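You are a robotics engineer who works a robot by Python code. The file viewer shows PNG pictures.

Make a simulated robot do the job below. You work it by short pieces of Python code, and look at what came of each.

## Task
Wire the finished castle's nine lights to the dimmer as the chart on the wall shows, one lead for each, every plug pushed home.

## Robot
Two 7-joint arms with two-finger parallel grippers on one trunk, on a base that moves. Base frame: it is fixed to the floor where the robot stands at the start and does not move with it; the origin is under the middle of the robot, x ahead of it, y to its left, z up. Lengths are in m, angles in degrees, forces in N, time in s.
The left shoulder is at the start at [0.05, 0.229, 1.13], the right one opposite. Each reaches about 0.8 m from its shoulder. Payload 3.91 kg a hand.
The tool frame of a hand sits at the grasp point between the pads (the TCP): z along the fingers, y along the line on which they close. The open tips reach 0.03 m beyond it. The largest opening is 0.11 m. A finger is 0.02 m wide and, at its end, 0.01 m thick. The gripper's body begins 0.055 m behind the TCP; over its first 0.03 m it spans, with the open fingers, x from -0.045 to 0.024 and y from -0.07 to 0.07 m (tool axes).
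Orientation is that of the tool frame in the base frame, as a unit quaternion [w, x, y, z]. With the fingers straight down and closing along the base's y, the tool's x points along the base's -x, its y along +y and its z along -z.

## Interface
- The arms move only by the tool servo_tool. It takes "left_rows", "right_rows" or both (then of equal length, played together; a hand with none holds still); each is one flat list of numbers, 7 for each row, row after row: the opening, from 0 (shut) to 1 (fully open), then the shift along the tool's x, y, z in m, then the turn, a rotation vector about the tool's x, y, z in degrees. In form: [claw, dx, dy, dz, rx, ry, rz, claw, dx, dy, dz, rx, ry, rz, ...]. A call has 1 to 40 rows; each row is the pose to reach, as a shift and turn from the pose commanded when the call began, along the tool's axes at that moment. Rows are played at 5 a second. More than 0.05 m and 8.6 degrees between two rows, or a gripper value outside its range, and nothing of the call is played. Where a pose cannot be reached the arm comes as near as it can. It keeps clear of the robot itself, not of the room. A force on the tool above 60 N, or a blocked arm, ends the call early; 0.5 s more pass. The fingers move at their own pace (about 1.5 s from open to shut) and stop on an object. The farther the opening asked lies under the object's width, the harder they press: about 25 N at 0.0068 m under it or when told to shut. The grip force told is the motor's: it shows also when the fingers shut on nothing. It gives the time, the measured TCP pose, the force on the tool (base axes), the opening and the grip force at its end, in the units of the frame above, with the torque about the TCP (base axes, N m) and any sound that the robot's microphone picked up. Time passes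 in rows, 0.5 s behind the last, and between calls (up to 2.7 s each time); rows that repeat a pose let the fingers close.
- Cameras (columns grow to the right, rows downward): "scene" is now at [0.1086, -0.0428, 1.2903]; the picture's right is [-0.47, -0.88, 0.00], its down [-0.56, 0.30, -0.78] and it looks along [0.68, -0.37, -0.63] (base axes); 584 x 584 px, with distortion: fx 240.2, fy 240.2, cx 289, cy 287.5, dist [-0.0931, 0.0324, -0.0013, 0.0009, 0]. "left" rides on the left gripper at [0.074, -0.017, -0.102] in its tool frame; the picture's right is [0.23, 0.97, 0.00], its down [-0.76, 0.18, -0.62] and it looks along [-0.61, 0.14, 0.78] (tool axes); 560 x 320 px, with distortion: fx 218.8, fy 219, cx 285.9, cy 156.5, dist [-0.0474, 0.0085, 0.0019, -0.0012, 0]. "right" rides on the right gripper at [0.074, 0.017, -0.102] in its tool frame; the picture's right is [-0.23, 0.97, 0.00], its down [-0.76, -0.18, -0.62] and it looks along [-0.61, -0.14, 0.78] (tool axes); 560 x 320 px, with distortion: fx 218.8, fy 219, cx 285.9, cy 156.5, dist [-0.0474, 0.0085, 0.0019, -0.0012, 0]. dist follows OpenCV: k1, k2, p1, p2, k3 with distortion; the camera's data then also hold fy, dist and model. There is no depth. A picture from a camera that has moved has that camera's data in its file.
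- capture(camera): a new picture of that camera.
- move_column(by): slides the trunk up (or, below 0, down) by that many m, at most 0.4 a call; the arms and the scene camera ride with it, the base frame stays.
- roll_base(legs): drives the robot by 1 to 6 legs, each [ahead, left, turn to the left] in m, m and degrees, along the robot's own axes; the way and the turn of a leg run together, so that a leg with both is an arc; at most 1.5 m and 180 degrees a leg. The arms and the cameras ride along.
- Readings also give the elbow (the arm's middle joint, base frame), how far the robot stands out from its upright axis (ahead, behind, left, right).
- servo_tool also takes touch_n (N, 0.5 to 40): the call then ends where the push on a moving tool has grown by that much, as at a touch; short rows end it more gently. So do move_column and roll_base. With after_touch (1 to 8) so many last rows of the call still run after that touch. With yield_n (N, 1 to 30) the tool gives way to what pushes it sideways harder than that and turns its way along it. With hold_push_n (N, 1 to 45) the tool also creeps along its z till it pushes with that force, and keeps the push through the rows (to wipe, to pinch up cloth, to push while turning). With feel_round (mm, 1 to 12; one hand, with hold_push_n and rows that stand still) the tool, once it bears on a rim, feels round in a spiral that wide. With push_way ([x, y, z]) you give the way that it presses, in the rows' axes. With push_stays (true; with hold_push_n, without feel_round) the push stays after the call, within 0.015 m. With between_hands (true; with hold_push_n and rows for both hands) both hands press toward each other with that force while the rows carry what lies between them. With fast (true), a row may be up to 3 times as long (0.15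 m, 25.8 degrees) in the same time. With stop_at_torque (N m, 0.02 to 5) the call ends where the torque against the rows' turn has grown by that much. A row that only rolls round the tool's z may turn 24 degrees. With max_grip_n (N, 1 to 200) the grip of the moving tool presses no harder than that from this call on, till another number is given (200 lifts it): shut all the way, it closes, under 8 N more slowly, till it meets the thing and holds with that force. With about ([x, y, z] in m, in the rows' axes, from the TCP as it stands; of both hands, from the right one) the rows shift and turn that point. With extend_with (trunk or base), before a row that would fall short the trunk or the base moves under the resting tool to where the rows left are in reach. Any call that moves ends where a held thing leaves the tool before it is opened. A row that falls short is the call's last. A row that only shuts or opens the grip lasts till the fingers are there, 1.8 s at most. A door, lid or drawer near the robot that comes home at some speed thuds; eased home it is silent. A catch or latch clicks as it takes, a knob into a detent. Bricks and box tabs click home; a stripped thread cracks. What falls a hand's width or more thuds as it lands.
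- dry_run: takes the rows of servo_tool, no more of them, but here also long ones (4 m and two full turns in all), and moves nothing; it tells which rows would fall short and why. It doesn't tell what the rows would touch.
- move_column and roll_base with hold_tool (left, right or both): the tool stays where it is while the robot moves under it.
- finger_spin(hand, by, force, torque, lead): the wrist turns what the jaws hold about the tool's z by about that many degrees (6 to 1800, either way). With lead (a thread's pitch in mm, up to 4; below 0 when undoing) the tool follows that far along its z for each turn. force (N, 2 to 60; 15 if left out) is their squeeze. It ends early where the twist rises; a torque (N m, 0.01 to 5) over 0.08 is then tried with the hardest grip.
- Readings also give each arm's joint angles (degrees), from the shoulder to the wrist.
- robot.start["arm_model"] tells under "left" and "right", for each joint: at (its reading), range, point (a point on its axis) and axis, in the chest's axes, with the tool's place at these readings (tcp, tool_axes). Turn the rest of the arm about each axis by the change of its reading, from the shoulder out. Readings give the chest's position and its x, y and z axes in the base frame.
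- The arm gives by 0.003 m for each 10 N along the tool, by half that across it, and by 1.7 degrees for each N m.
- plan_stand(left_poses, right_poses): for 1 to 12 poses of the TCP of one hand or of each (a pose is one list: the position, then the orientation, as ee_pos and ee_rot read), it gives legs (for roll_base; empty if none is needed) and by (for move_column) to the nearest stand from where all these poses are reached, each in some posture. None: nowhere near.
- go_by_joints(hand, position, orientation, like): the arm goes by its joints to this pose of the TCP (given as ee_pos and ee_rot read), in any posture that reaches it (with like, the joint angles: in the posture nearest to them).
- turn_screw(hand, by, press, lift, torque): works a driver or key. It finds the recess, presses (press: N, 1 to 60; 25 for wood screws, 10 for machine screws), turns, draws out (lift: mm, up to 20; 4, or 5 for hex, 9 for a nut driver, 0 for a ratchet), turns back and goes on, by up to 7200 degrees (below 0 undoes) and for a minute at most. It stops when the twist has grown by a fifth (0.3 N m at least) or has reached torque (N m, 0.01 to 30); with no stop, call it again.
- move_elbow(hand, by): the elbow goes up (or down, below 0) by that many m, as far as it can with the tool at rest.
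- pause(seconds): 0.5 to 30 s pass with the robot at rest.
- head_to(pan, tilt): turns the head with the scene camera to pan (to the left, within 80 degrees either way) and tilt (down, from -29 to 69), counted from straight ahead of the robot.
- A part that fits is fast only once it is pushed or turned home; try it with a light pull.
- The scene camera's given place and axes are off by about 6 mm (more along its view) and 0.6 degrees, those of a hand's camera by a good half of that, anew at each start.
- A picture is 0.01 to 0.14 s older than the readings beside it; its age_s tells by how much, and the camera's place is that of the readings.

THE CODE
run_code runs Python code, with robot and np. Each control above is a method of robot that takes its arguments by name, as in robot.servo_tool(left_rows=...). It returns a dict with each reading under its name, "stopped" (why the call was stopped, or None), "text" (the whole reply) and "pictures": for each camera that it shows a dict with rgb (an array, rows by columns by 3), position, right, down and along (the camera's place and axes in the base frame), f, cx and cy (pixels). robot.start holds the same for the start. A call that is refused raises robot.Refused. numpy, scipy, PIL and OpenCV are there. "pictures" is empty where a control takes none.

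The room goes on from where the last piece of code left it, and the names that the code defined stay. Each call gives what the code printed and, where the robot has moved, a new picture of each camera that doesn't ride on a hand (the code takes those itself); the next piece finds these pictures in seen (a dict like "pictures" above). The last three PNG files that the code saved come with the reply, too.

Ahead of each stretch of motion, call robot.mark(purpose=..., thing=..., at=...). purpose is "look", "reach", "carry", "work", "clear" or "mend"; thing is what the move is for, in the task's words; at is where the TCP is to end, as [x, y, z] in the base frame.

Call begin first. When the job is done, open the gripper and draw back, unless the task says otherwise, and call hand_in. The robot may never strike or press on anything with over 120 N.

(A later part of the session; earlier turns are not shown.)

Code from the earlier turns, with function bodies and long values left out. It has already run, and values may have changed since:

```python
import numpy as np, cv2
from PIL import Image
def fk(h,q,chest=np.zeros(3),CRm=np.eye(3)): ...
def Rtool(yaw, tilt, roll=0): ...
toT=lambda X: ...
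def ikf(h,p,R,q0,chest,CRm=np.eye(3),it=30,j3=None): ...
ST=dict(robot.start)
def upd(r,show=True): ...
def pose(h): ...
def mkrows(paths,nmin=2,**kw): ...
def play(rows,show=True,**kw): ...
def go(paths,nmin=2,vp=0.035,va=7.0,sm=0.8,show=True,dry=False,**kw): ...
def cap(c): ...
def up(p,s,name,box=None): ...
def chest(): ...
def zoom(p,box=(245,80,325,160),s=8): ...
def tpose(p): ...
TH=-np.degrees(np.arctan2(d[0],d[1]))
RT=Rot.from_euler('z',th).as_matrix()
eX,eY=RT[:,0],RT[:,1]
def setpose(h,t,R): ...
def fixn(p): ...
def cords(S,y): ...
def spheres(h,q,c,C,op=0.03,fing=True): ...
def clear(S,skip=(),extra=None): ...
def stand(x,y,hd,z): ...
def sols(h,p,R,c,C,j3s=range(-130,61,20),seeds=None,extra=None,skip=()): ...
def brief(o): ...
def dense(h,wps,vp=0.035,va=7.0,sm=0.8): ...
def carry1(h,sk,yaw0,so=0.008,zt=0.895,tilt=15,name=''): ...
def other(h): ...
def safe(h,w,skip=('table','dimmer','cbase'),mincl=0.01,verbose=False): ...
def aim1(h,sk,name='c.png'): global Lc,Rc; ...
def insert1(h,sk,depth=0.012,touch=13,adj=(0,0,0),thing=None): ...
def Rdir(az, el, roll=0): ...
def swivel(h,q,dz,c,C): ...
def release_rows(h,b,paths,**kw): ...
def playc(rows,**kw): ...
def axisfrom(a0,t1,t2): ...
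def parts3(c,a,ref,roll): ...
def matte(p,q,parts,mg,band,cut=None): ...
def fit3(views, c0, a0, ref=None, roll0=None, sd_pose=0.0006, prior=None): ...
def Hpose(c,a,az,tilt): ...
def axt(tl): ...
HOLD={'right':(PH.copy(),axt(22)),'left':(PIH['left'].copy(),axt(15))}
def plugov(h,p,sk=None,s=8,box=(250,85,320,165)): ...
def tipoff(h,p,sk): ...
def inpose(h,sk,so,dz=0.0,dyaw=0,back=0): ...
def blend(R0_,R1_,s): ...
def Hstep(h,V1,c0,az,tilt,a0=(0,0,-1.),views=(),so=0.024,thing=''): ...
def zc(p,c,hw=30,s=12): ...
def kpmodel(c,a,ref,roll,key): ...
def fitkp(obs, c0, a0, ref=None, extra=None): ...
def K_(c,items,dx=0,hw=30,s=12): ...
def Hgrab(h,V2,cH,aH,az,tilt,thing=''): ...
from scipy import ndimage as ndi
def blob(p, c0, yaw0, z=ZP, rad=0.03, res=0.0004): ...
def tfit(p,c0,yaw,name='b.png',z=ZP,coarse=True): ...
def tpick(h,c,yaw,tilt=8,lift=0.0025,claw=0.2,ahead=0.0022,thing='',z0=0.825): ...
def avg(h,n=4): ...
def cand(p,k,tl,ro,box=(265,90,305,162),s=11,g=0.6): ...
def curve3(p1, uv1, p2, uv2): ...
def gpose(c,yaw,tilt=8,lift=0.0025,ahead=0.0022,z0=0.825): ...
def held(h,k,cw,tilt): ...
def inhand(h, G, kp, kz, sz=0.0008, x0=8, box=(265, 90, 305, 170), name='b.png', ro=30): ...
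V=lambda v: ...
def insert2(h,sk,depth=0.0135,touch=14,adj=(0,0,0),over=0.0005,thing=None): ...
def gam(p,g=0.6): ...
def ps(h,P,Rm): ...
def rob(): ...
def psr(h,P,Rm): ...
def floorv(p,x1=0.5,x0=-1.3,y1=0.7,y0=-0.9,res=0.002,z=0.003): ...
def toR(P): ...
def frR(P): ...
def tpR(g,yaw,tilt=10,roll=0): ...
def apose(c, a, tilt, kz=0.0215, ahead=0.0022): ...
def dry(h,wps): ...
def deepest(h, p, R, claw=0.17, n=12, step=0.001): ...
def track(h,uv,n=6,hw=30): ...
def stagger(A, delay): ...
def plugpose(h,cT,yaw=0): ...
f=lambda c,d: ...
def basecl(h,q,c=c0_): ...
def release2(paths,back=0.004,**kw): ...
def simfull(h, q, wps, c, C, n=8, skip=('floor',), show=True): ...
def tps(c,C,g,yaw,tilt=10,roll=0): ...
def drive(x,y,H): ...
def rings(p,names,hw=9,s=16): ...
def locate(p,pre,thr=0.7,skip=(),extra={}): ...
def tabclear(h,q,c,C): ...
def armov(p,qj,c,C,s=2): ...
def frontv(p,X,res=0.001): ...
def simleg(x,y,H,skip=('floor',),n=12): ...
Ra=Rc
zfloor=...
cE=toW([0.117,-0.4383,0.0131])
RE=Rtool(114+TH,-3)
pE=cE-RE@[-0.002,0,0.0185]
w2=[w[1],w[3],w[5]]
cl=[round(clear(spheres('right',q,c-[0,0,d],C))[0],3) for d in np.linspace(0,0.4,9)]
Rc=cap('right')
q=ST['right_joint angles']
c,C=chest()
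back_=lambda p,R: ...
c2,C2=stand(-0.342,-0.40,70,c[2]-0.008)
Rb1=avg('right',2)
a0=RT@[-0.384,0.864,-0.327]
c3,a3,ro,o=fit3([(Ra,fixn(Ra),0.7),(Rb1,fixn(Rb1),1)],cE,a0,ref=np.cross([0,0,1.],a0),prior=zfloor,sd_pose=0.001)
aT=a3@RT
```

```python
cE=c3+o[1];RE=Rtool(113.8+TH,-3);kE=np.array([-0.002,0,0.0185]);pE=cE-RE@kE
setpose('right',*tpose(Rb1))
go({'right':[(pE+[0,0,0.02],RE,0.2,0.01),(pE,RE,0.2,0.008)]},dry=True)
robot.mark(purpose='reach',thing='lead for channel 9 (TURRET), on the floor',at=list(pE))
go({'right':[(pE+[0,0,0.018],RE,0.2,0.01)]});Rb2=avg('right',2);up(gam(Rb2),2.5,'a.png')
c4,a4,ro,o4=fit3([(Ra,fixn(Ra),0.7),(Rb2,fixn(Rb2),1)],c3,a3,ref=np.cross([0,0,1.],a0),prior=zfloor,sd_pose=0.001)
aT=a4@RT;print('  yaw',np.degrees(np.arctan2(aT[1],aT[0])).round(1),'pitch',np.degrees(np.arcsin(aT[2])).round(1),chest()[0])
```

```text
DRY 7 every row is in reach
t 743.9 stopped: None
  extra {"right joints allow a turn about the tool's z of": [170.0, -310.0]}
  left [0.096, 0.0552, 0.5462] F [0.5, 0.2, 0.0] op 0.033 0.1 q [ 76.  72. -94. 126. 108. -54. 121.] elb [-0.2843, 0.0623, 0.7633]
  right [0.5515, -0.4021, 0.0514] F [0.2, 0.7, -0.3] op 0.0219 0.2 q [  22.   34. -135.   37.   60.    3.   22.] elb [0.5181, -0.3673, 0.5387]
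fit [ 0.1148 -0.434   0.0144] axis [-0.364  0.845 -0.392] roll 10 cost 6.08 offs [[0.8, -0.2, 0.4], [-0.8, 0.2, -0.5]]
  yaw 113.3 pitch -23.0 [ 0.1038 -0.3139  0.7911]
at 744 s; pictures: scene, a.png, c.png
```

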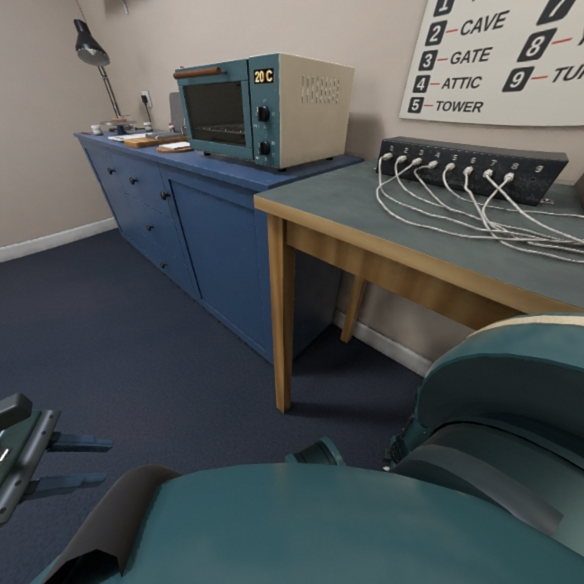

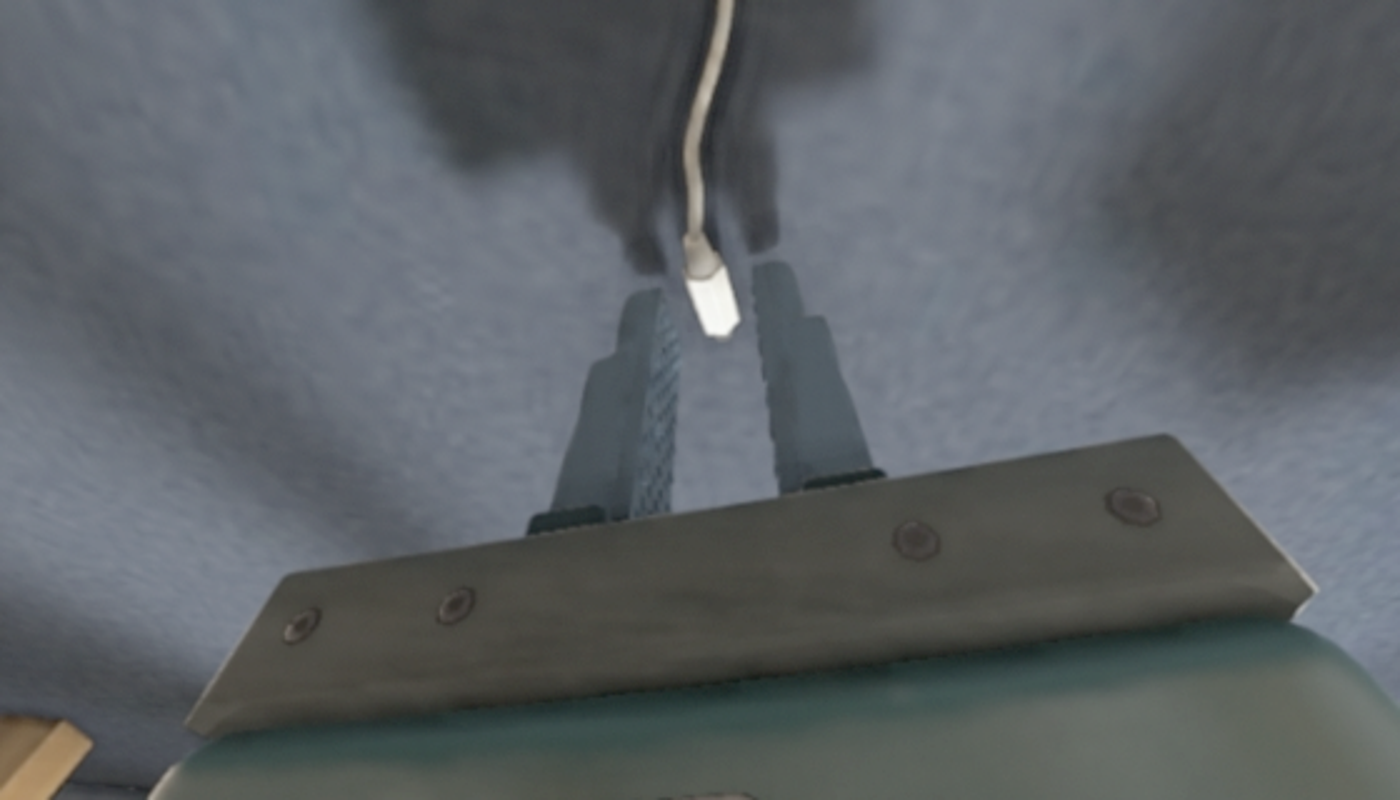

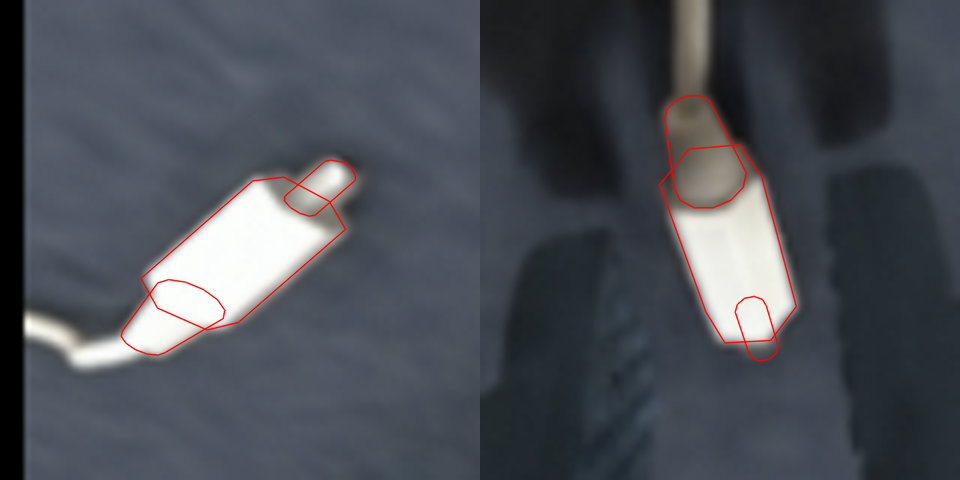

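```python
cE=c4+o4[1];RE=Rtool(113.4+TH,-3);pE=cE-RE@np.array([-0.0018,0,0.0185]);setpose('right',*tpose(Rb2));print(toT(pE),(pE-pose('right')[0])@RE)
rows=mkrows({'right':[(pE+[0,0,0.005],RE,0.2,0.008),(pE,RE,0.2,0.004)]},sm=0.3)['right'];last=rows[-1].copy();last[0]=0
robot.mark(purpose='reach',thing='lead for channel 9 (TURRET), on the floor',at=list(pE))
playc({'right':np.vstack([rows,rows[-1],last])})
G=held('right',np.array([-0.0018,0,0.0185]),cE,20)
```

```text
[ 0.1143 -0.4345  0.0325] [-0.0012 -0.0013  0.0192]
t 746.3 stopped: None
  extra {'left_mean force': [-0.01, -0.01, 0.07], 'right_mean force': [0.07, 0.17, 0.25], "right joints allow a turn about the tool's z of": [110.0, -260.0]}
  left [0.0961, 0.0552, 0.5461] F [-0.8, 0.3, -0.4] op 0.033 0.1 q [ 76.  72. -94. 126. 108. -54. 121.] elb [-0.2843, 0.0623, 0.7633]
  right [0.5548, -0.4023, 0.0342] F [0.3, -0.3, -0.3] op 0.0109 24.9 q [  15.   24. -148.   16.   39.   13.   61.] elb [0.4656, -0.3725, 0.5057]
in hand planned [-0.0018  0.      0.0185] kin [-0.0038  0.0008  0.0198]
at 746 s; pictures: scene, c.png, a.png
```

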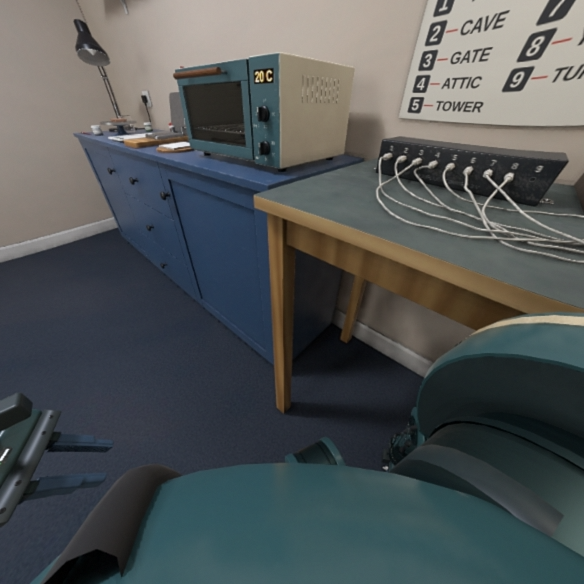

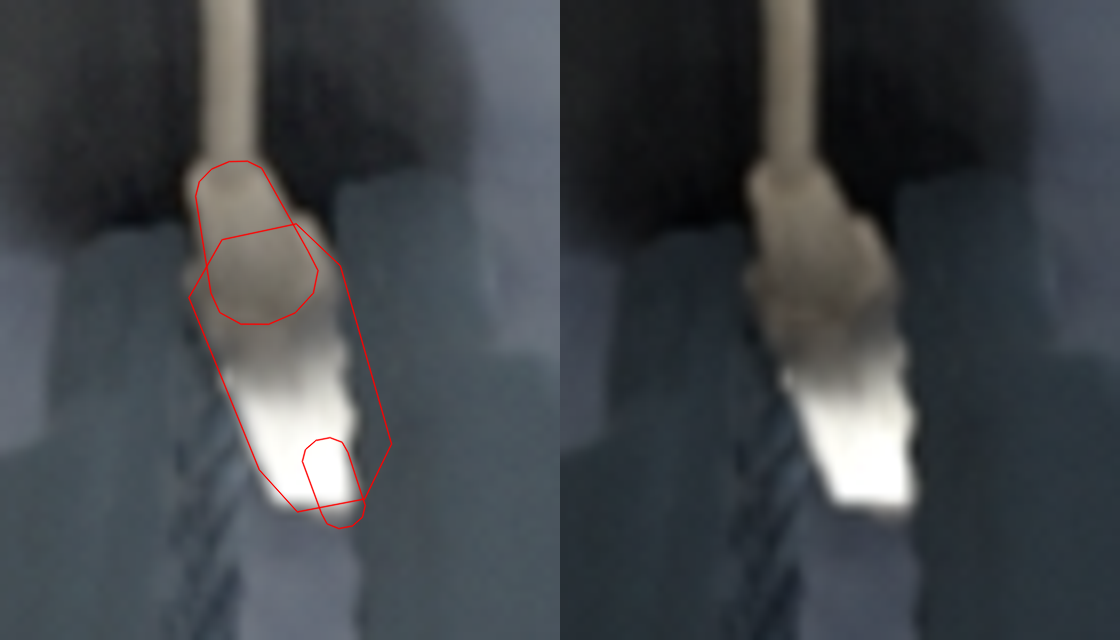

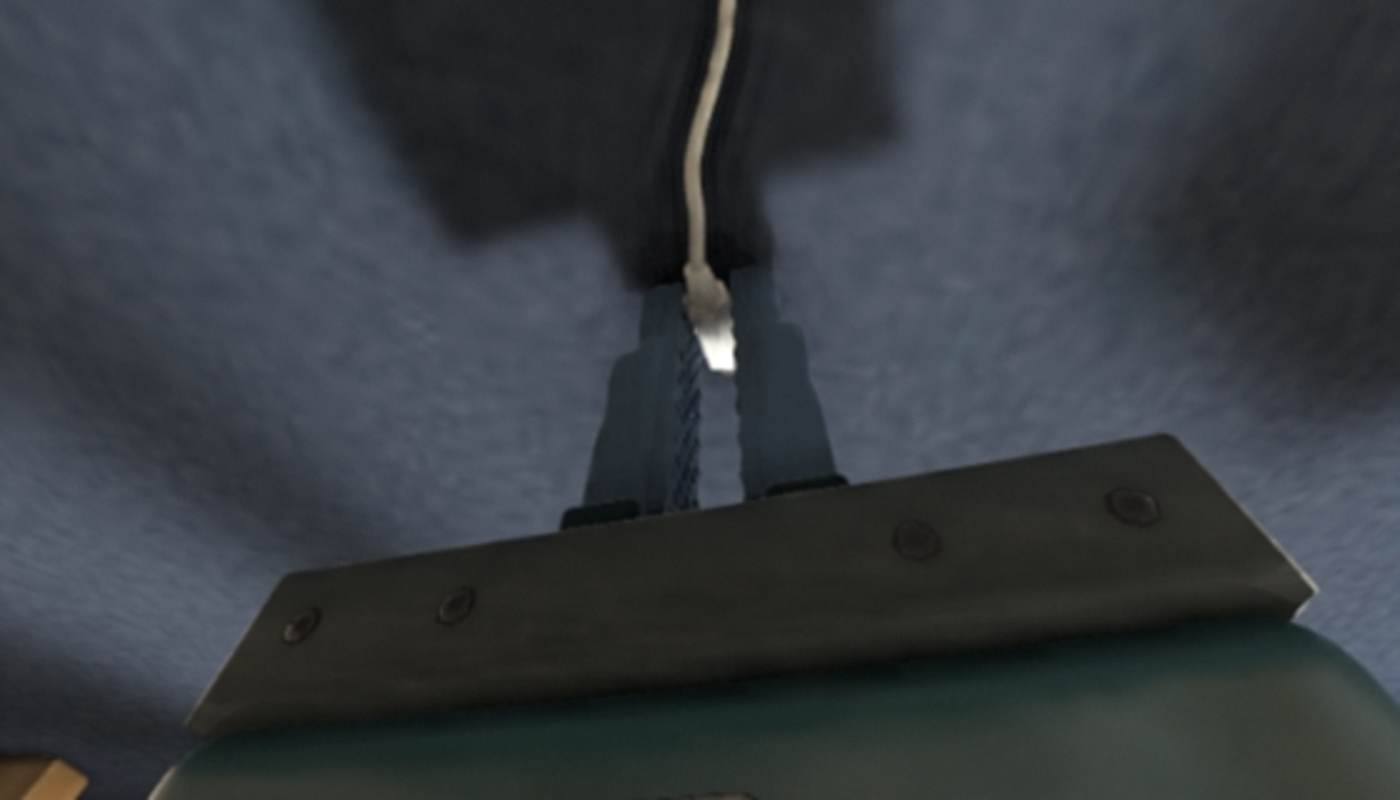

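```python
p,R=pose('right');w=[(p+[0,0,0.03]-eX*0.02,R,0,0.015)]
c,C=chest();simfull('right',ST['right_joint angles'],w,c,C)
c2,C2=stand(-0.66,-0.17,4,c[2]+0.4);gp=c2+C2@(C.T@(w[0][0]-c))
robot.mark(purpose='carry',thing='lead for channel 9 (TURRET)',at=list(gp))
go({'right':w})
assert ST['right_opening']>0.0095 and simleg(-0.66,-0.17,4,n=24)>0.0
r=drive(-0.66,-0.17,4)
G2=cap('right');up(gam(G2),2.5,'a.png');S=cap('scene');Image.fromarray(zoom(gam(S),(230,300,470,480),5)).save('b.png')
```

```text
[  19.   40. -118.   48.   33.   -5.   36.] margin (4, 3) room (0.009, 'apron:0') base (0.036, 2) step 8
t 747.7 stopped: None
  extra {"right joints allow a turn about the tool's z of": [240.0, -310.0]}
  left [0.096, 0.0552, 0.5461] F [0.2, 0.7, -0.3] op 0.033 0.1 q [ 76.  72. -94. 126. 108. -54. 121.] elb [-0.2843, 0.0623, 0.7633]
  right [0.5342, -0.3995, 0.0634] F [0.2, 0.3, 0.2] op 0.0109 24.9 q [  20.   40. -119.   48.   32.   -6.   37.] elb [0.5329, -0.3899, 0.5509]
{'left': (0.299, 'legL:9', np.float64(1.0)), 'right': (0.01, 'apron:0', np.float64(0.0)), 'base': (0.127, 'wall:0', np.float64(0.0))}
t 751.6 stopped: None
  extra {'cut short': 'leg 1'}
  left [0.1555, 0.0995, 0.5462] F [0.5, -0.3, -0.6] op 0.033 0.1 q [ 76.  72. -94. 126. 108. -54. 121.] elb [0.0108, 0.4571, 0.7614]
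  right [-0.0838, -0.4833, 0.0626] F [0.1, 0.3, 0.3] op 0.0109 24.9 q [  20.   40. -119.   47.   32.   -6.   37.] elb [-0.0748, -0.4746, 0.5538]
leg [ -0.124   0.397 -65.996] now [-0.649 -0.174] 3.5 None
at 753 s; pictures: scene, a.png, b.png
```

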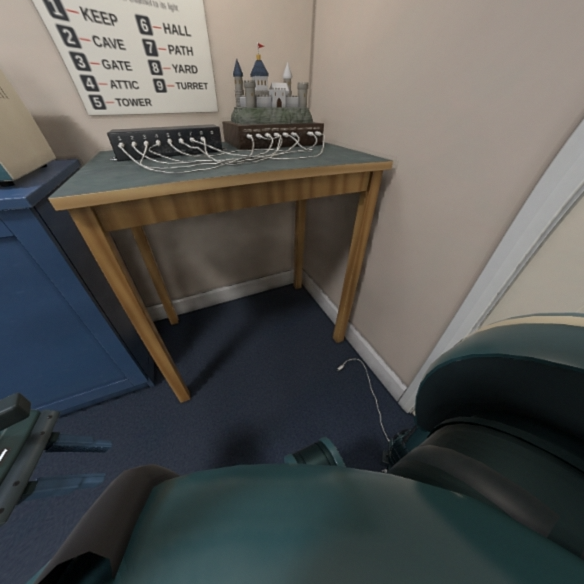

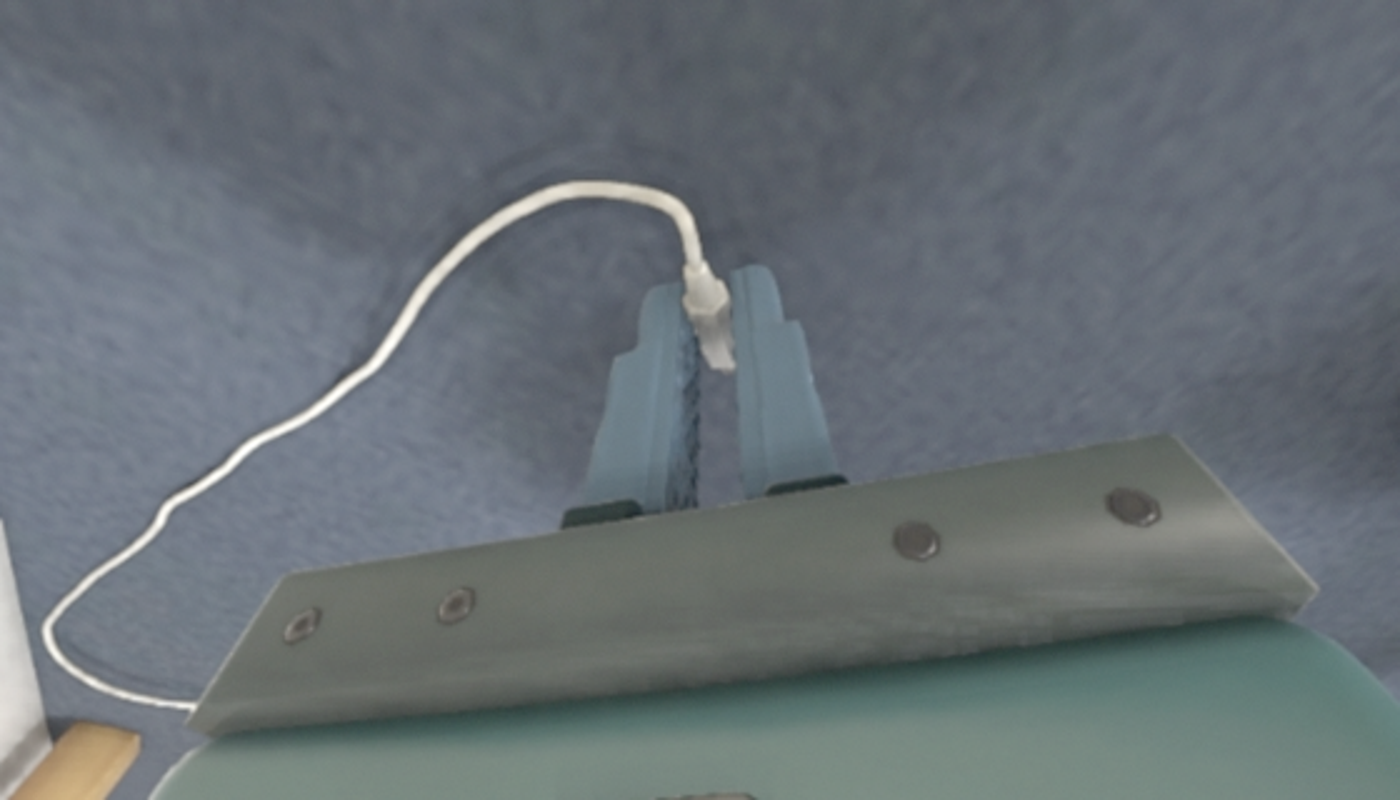

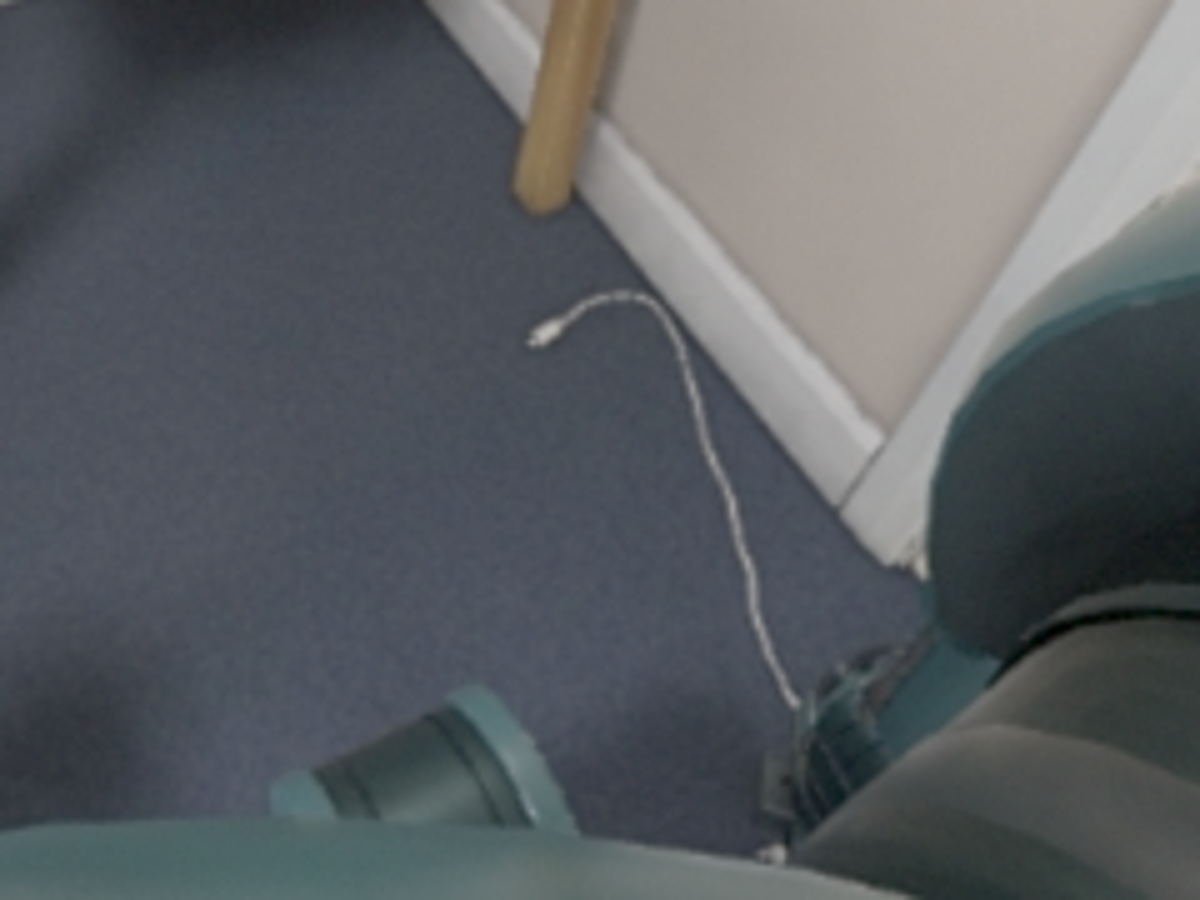

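```python
print(r['text'])
Image.fromarray(np.hstack([plugov('right',G2),zoom(gam(G2),(250,85,320,165))])).save('c.png')
```

```text
clock: 751.6
left_ee_pos: [0.1555, 0.0995, 0.5462]
left_ee_rot: [-0.253, -0.586, 0.742, -0.205]
left_ft_force: [0.5, -0.3, -0.6]
left_torque: [-0.01, -0.01, -0.03]
left_opening: 0.033
left_finger_force: 0.1
left_joint angles: [76.0, 72.0, -94.5, 125.6, 108.2, -53.7, 121.3]
left_elbow: [0.0108, 0.4571, 0.7614]
right_ee_pos: [-0.0838, -0.4833, 0.0626]
right_ee_rot: [-0.025, -0.34, 0.94, -0.01]
right_ft_force: [0.1, 0.3, 0.3]
right_torque: [0.01, -0.05, -0.01]
right_opening: 0.0109
right_finger_force: 24.9
right_joint angles: [19.5, 40.1, -118.7, 47.4, 31.8, -5.6, 36.9]
right_elbow: [-0.0748, -0.4746, 0.5538]
trunk travel left (down, up): [-0.011, 0.492]
robot x, y, heading: [-0.1741, -0.0529, -3.5]
stands out: [0.396, 0.295, 0.58, 0.484]
chest position: [-0.1779, -0.0538, 0.7913]
chest axes: [[0.9984, -0.0565, 0.0], [0.0565, 0.9984, 0.0001], [0.0, -0.0001, 1.0]]
head pan, tilt: [-28.4, 39.1]
cut short: leg 1
at 753 s; pictures: c.png
```

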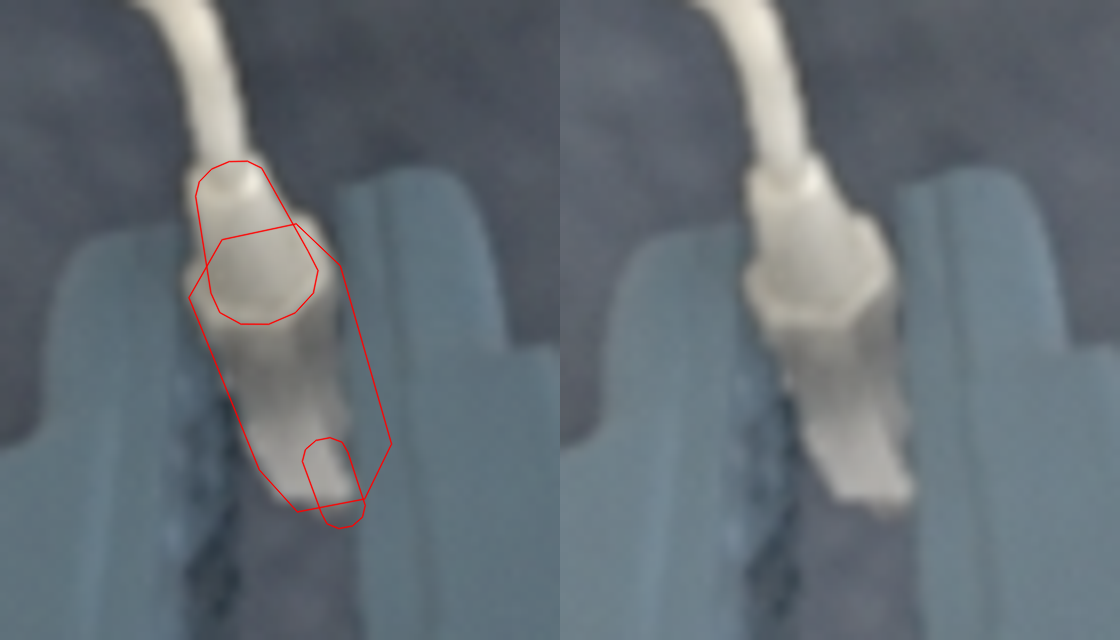

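```python
kR,tR=inhand('right',G2,{'boot':V(175),'rear':V(325),'front':V(499),'tip':V(520)},0.0195,sz=0.001,x0=20,ro=0);HOLD['right']=(kR,axt(tR))
robot.mark(purpose='carry',thing='lead for channel 9 (TURRET)',at=list(pose('right')[0]+[0,0,0.4]))
r=upd(robot.move_column(by=0.4))
o,Rb=rob();HT=np.degrees(np.arctan2(Rb[1,0],Rb[0,0]))-TH;c,C=chest();print(c)
pH,RH=tpR([0.45,0.02,c[2]+0.215],35,55)
q1,e,_=ikf('right',pH,RH,[109,11,-42,92,70,-101,40],c,C);q0=np.array(ST['right_joint angles']);w=[]
for s in np.linspace(0,1,11)[1:]:
    t,R,pts,_=fk('right',q0+(q1-q0)*s,c,C);p_=toR(t);p_[0]-=0.11*np.sin(np.pi*s)**2;w.append((frR(p_),R,0));print(p_.round(2),toT(w[-1][0]).round(2))
pt=[0.42,0.010,c[2]-0.402];ph,Rh=Hpose(frR(pt),[0,0,-1],HT-100,24);wl=[(ph-Rh[:,2]*0.12+Rh[:,1]*0.035,Rh,0.3)]
simfull('right',ST['right_joint angles'],w,c,C,n=3);simfull('left',ST['left_joint angles'],wl,c,C)
rows=mkrows({'right':w,'left':wl},vp=0.04);print(len(rows['right']),np.linalg.norm(np.diff(rows['right'][:,1:4],axis=0),axis=1).max(),np.linalg.norm(np.diff(rows['right'][:,4:],axis=0),axis=1).max())
print(robot.dry_run(**{h+'_rows':[float(x) for x in v.ravel()] for h,v in rows.items()})['text'])
```

```text
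in hand [-0.002   0.      0.0192] tilt 19.8 res [ 0.6 -0.5 -0.5  0.5 -0.3] sd [0.7 1.  0.7]
t 758.6 stopped: None
  left [0.157, 0.1018, 0.9445] F [-0.3, -0.8, 0.4] op 0.033 0.1 q [ 76.  72. -95. 126. 108. -54. 121.] elb [0.0123, 0.451, 1.1622]
  right [-0.0854, -0.483, 0.4617] F [0.4, -0.1, -0.3] op 0.0109 24.9 q [  20.   40. -119.   47.   31.   -5.   38.] elb [-0.0765, -0.4739, 0.9532]
[-0.177  -0.0546  1.1901]
[ 0.24 -0.37  0.48] [-0.39 -0.52  0.48]
[ 0.34 -0.31  0.53] [-0.29 -0.46  0.53]
[ 0.42 -0.24  0.61] [-0.22 -0.39  0.61]
[ 0.47 -0.19  0.72] [-0.17 -0.33  0.72]
[ 0.52 -0.13  0.84] [-0.12 -0.27  0.84]
[ 0.55 -0.08  0.98] [-0.1  -0.22  0.98]
[ 0.56 -0.04  1.11] [-0.08 -0.18  1.11]
[ 0.55 -0.01  1.23] [-0.1  -0.15  1.23]
[0.51 0.   1.34] [-0.14 -0.14  1.34]
[0.43 0.01 1.42] [-0.22 -0.14  1.42]
    [  27.   38. -110.   53.   30.  -16.   41.] margin (31, 3) room (0.164, 'wall:2') base (0.107, 17) step 4
    [  33.   38. -101.   64.   27.  -27.   47.] margin (41, 3) room (0.172, 'wall:2') base (0.12, 17) step 5
    [ 41.  40. -95.  78.  27. -39.  53.] margin (48, 3) room (0.17, 'wall:2') base (0.17, 17) step 6
    [ 49.  40. -90.  91.  30. -51.  57.] margin (53, 3) room (0.149, 'table:9') base (0.253, 17) step 6
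    [ 59.  38. -84. 100.  38. -62.  58.] margin (44, 4) room (0.1, 'table:14') base (0.36, 17) step 4
    [ 71.  34. -77. 102.  48. -70.  57.] margin (41, 4) room (0.102, 'table:14') base (0.48, 8) step 4
    [ 83.  27. -70.  98.  58. -77.  53.] margin (38, 6) room (0.187, 'table:14') base (0.602, 8) step 4
    [ 94.  22. -63.  93.  66. -82.  48.] margin (33, 6) room (0.244, 'wall:2') base (0.68, 0) step 4
    [105.  18. -58.  90.  72. -87.  44.] margin (28, 6) room (0.269, 'wall:2') base (0.7, 0) step 4
    [115.  17. -53.  92.  78. -93.  43.] margin (22, 6) room (0.282, 'wall:2') base (0.717, 0) step 4
    [ 53.  51. -86.  84. 146. -56.  73.] margin (18, 5) room (0.183, 'table:9') base (0.398, 17) step 7
35 0.03901097982454093 3.408844388346221
every row is in reach
at 759 s; pictures: scene, b.png
```

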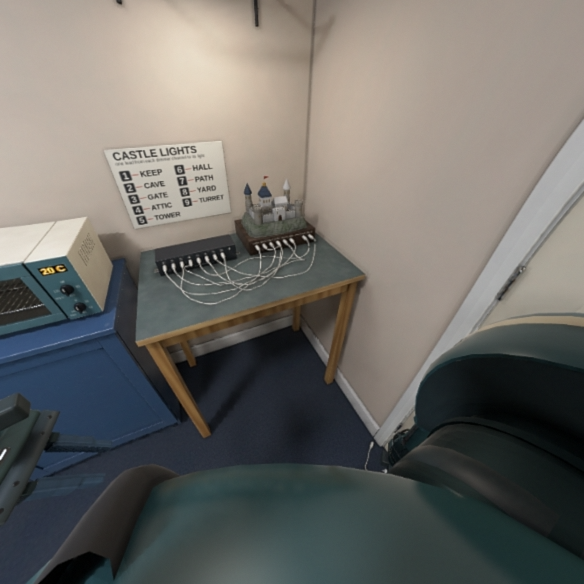

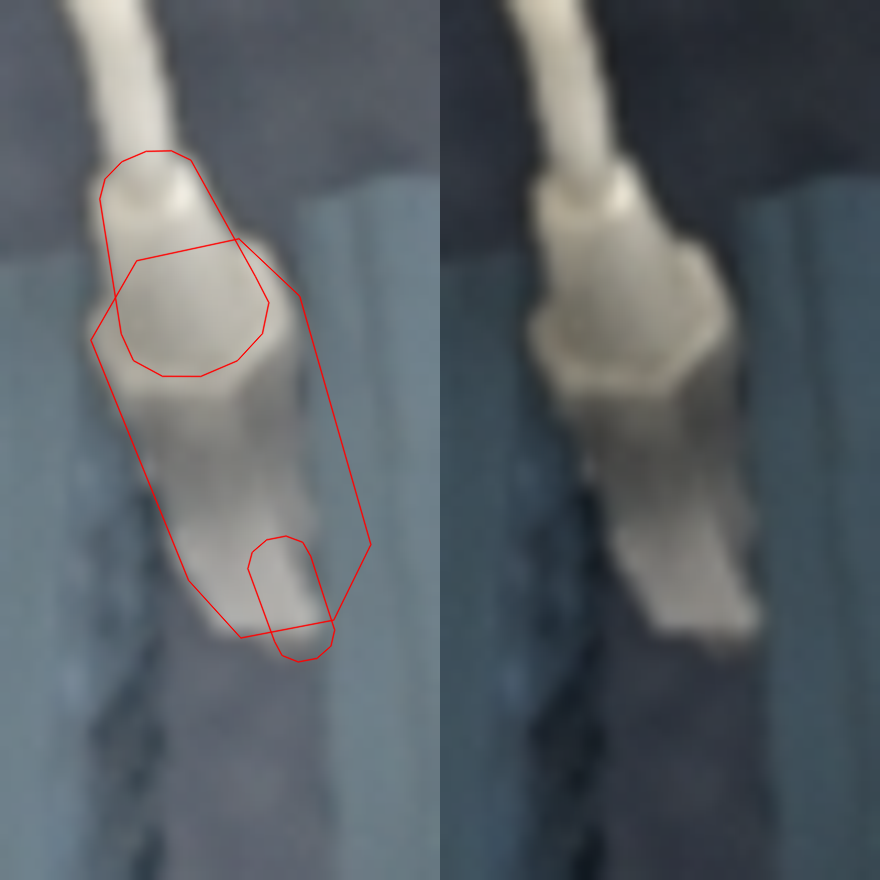

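```python
robot.mark(purpose='carry',thing='lead for channel 9 (TURRET)',at=list(w[-1][0]))
r=play(rows);print(r.get('heard'))
V1=cap('left');up(V1,2.5,'a.png')
```

```text
t 766.8 stopped: None
  extra {"left joints allow a turn about the tool's z of": [260.0, -110.0], "right joints allow a turn about the tool's z of": [140.0, -210.0]}
  left [0.2402, 0.0619, 0.8482] F [0.2, -0.2, -0.5] op 0.033 0.1 q [ 51.  51. -84.  85. 144. -56.  75.] elb [0.0612, 0.3889, 1.0622]
  right [0.2626, -0.0682, 1.4191] F [0.3, 0.1, 0.1] op 0.0109 24.7 q [115.  17. -52.  92.  78. -93.  42.] elb [0.1235, -0.374, 1.328]
None
at 767 s; pictures: scene, a.png
```

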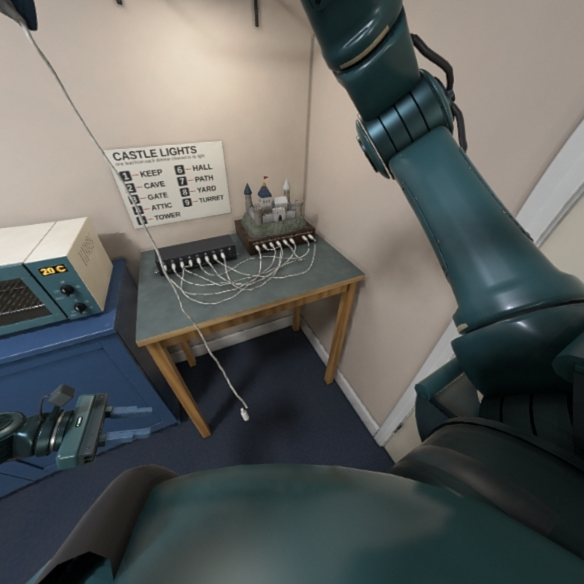

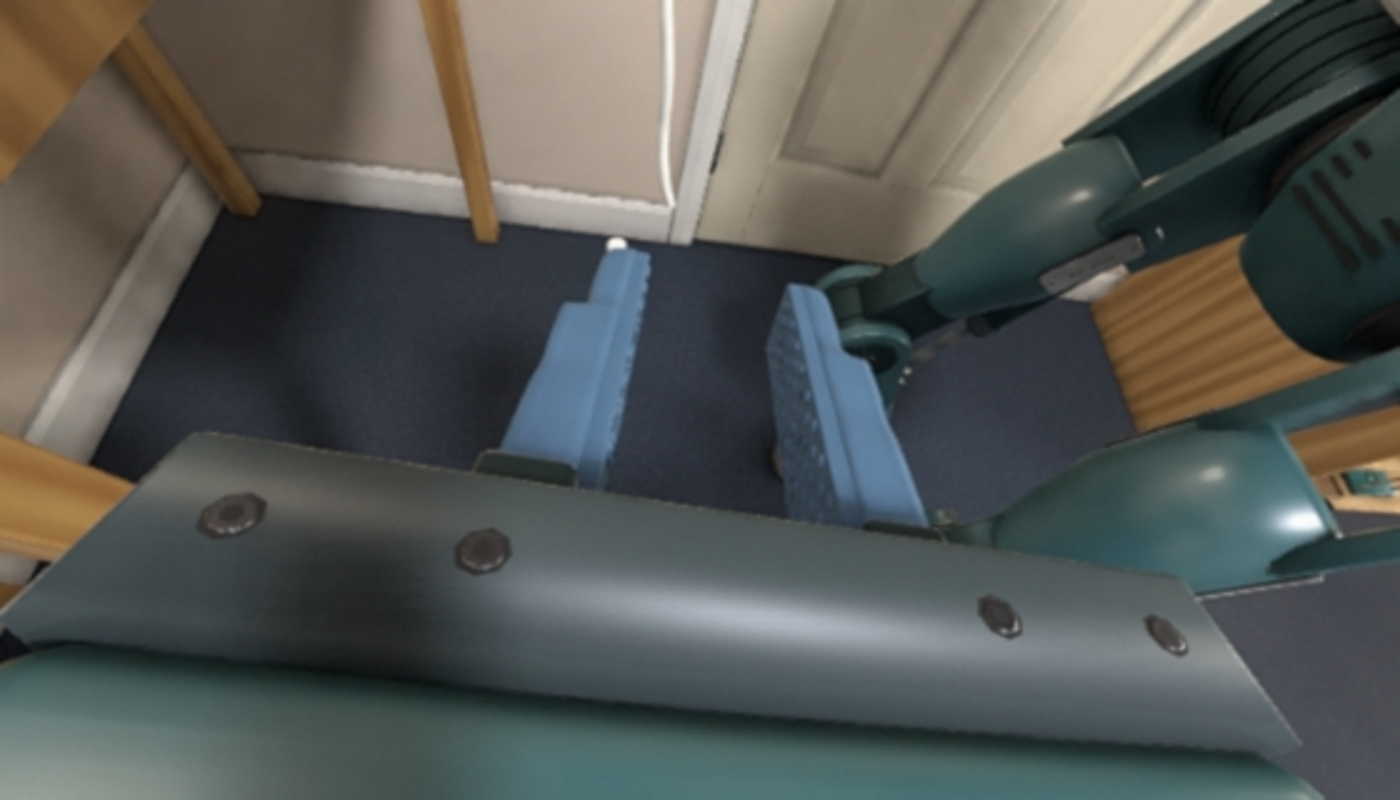

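```python
V1,out=track('left',(262,62),n=6,hw=36)
Sc=cap('scene');up(V1,2.5,'a.png');Image.fromarray(zoom(Sc,(140,330,290,460),6)).save('c.png')
```

```text
[(np.int64(289), np.int64(83)), (np.int64(280), np.int64(61)), (np.int64(281), np.int64(59)), (np.int64(280), np.int64(61)), (np.int64(281), np.int64(58)), (np.int64(262), np.int64(96))]
at 772 s; pictures: b.png, a.png, c.png
```

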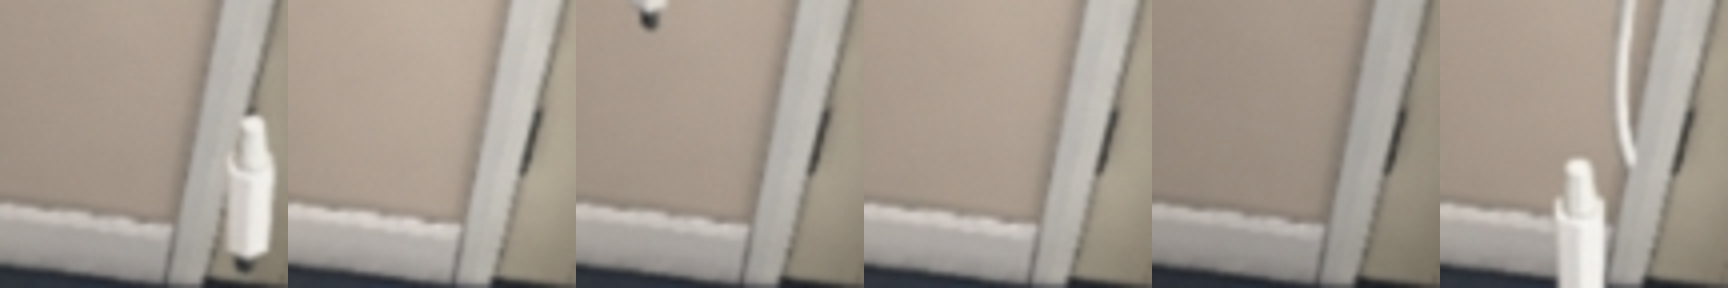

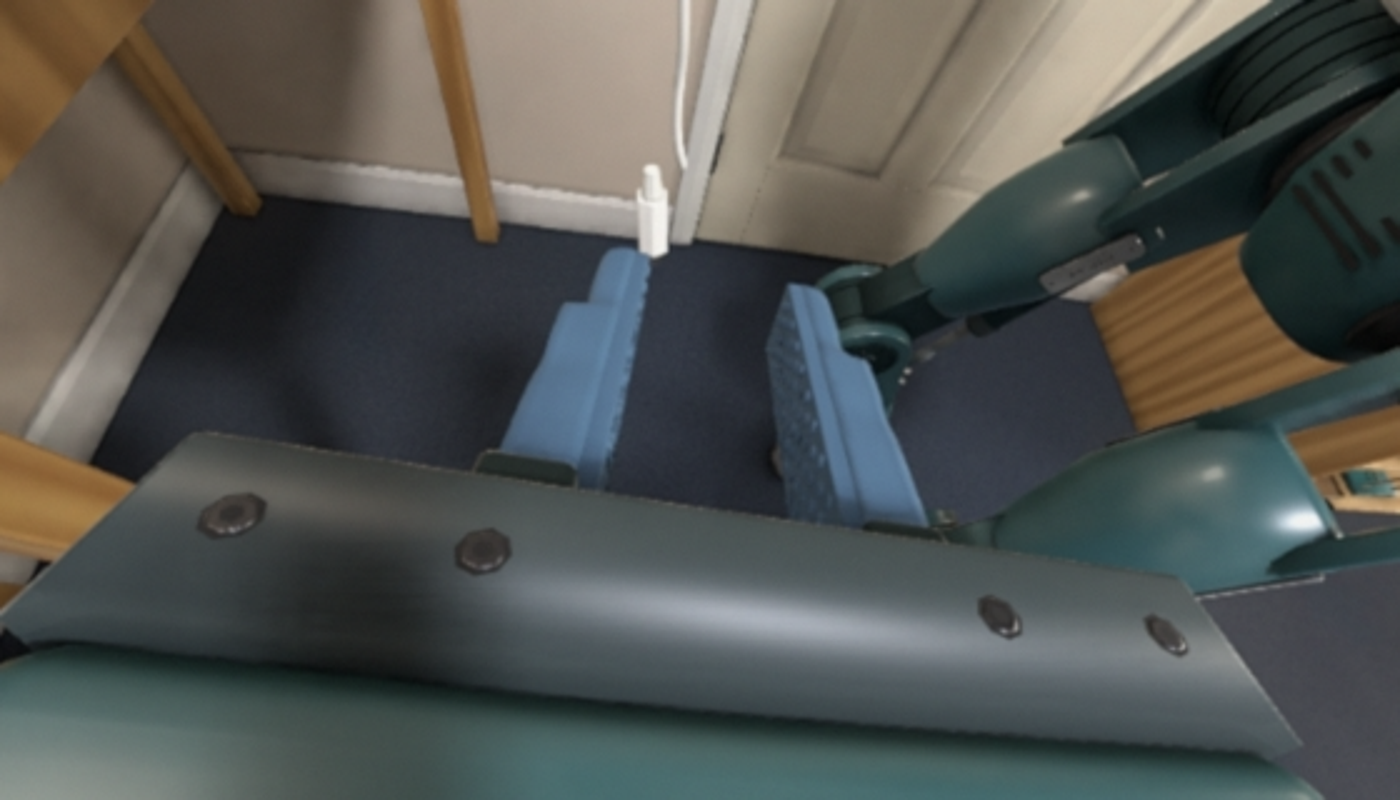

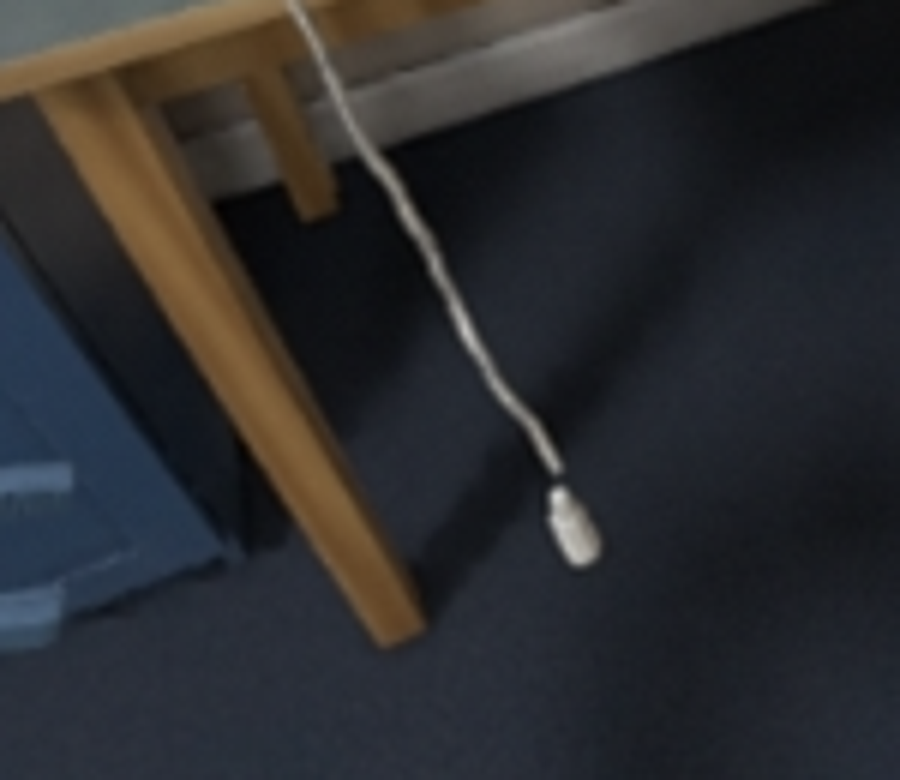

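```python
def swing(n=10):
    out=[]
    for i in range(n):
        p=cap('scene');I=p['rgb'].astype(float).min(2);B=ndi.uniform_filter(I,(7,5))[370:450,150:300]
        j,i_=np.unravel_index(B.argmax(),B.shape);out.append((round(ST['clock'],2),int(150+i_),int(370+j)))
    print(out);return p
Sc=swing(14)
V1=cap('left');up(V1,2.5,'a.png')
```

```text
[(766.8, 193, 435), (766.8, 215, 422), (766.8, 218, 379), (766.8, 150, 410), (766.8, 184, 385), (766.8, 180, 428), (766.8, 200, 432), (766.8, 219, 390), (766.8, 150, 410), (766.8, 195, 373), (766.8, 177, 407), (766.8, 180, 432), (766.8, 207, 414), (766.8, 222, 380)]
at 780 s; pictures: a.png
```

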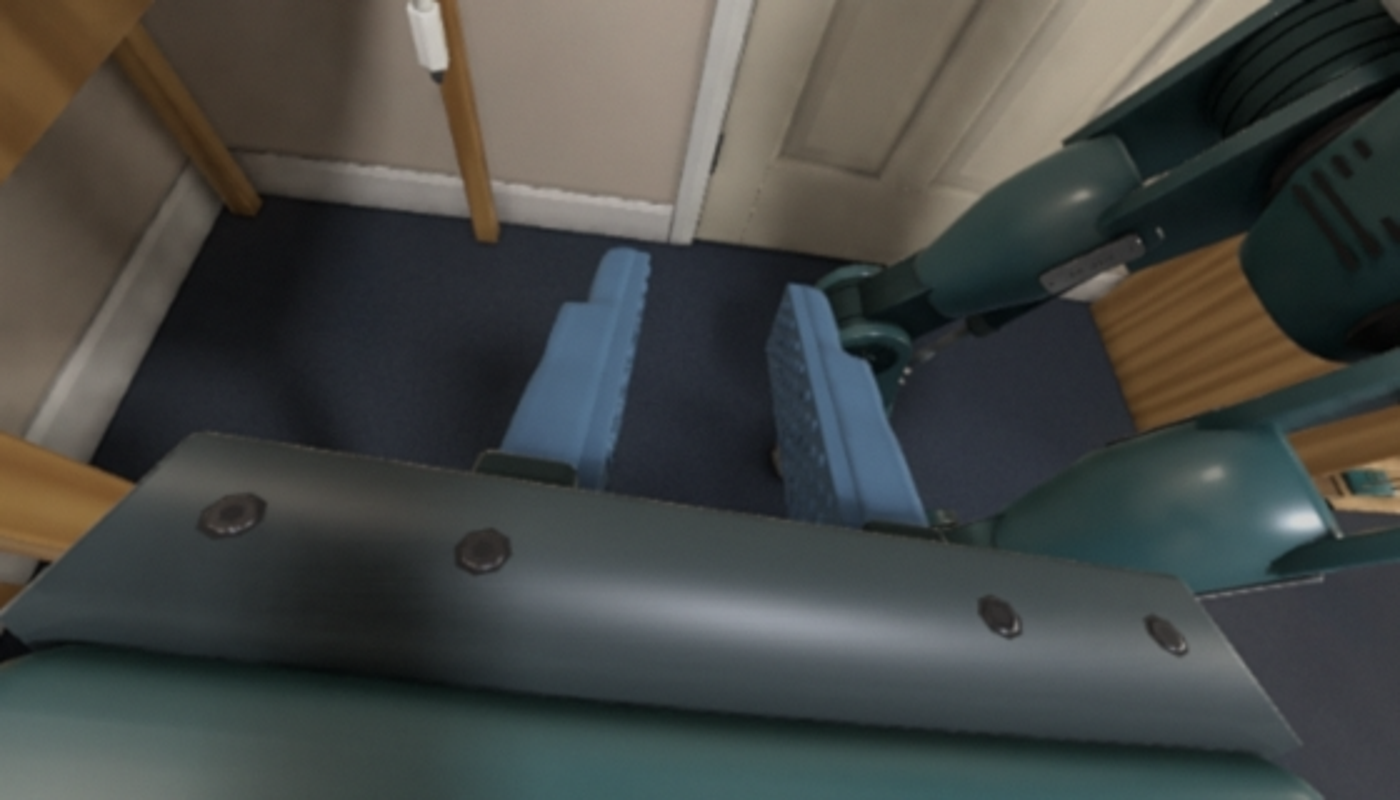

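```python
r=upd(robot.pause(seconds=15));print(r.get('heard'))
Sc=swing(10)
V1=cap('left');up(V1,2.5,'a.png')
```

```text
t 797.6 stopped: None
  extra {'left_mean force': [-0.04, -0.03, 0.02], 'right_mean force': [0.07, 0.03, -0.16]}
  left [0.2401, 0.062, 0.8483] F [0.5, 0.0, -1.0] op 0.033 0.2 q [ 52.  51. -84.  85. 144. -56.  75.] elb [0.0612, 0.3889, 1.0622]
  right [0.2628, -0.0683, 1.4189] F [-0.8, 0.4, 0.0] op 0.0109 25.2 q [115.  17. -52.  92.  78. -93.  42.] elb [0.1219, -0.3774, 1.3272]
None
[(797.6, 212, 386), (797.6, 212, 387), (797.6, 211, 387), (797.6, 210, 387), (797.6, 210, 388), (797.6, 209, 388), (797.6, 208, 388), (797.6, 208, 390), (797.6, 207, 389), (797.6, 207, 390)]
at 801 s; pictures: scene, a.png
```

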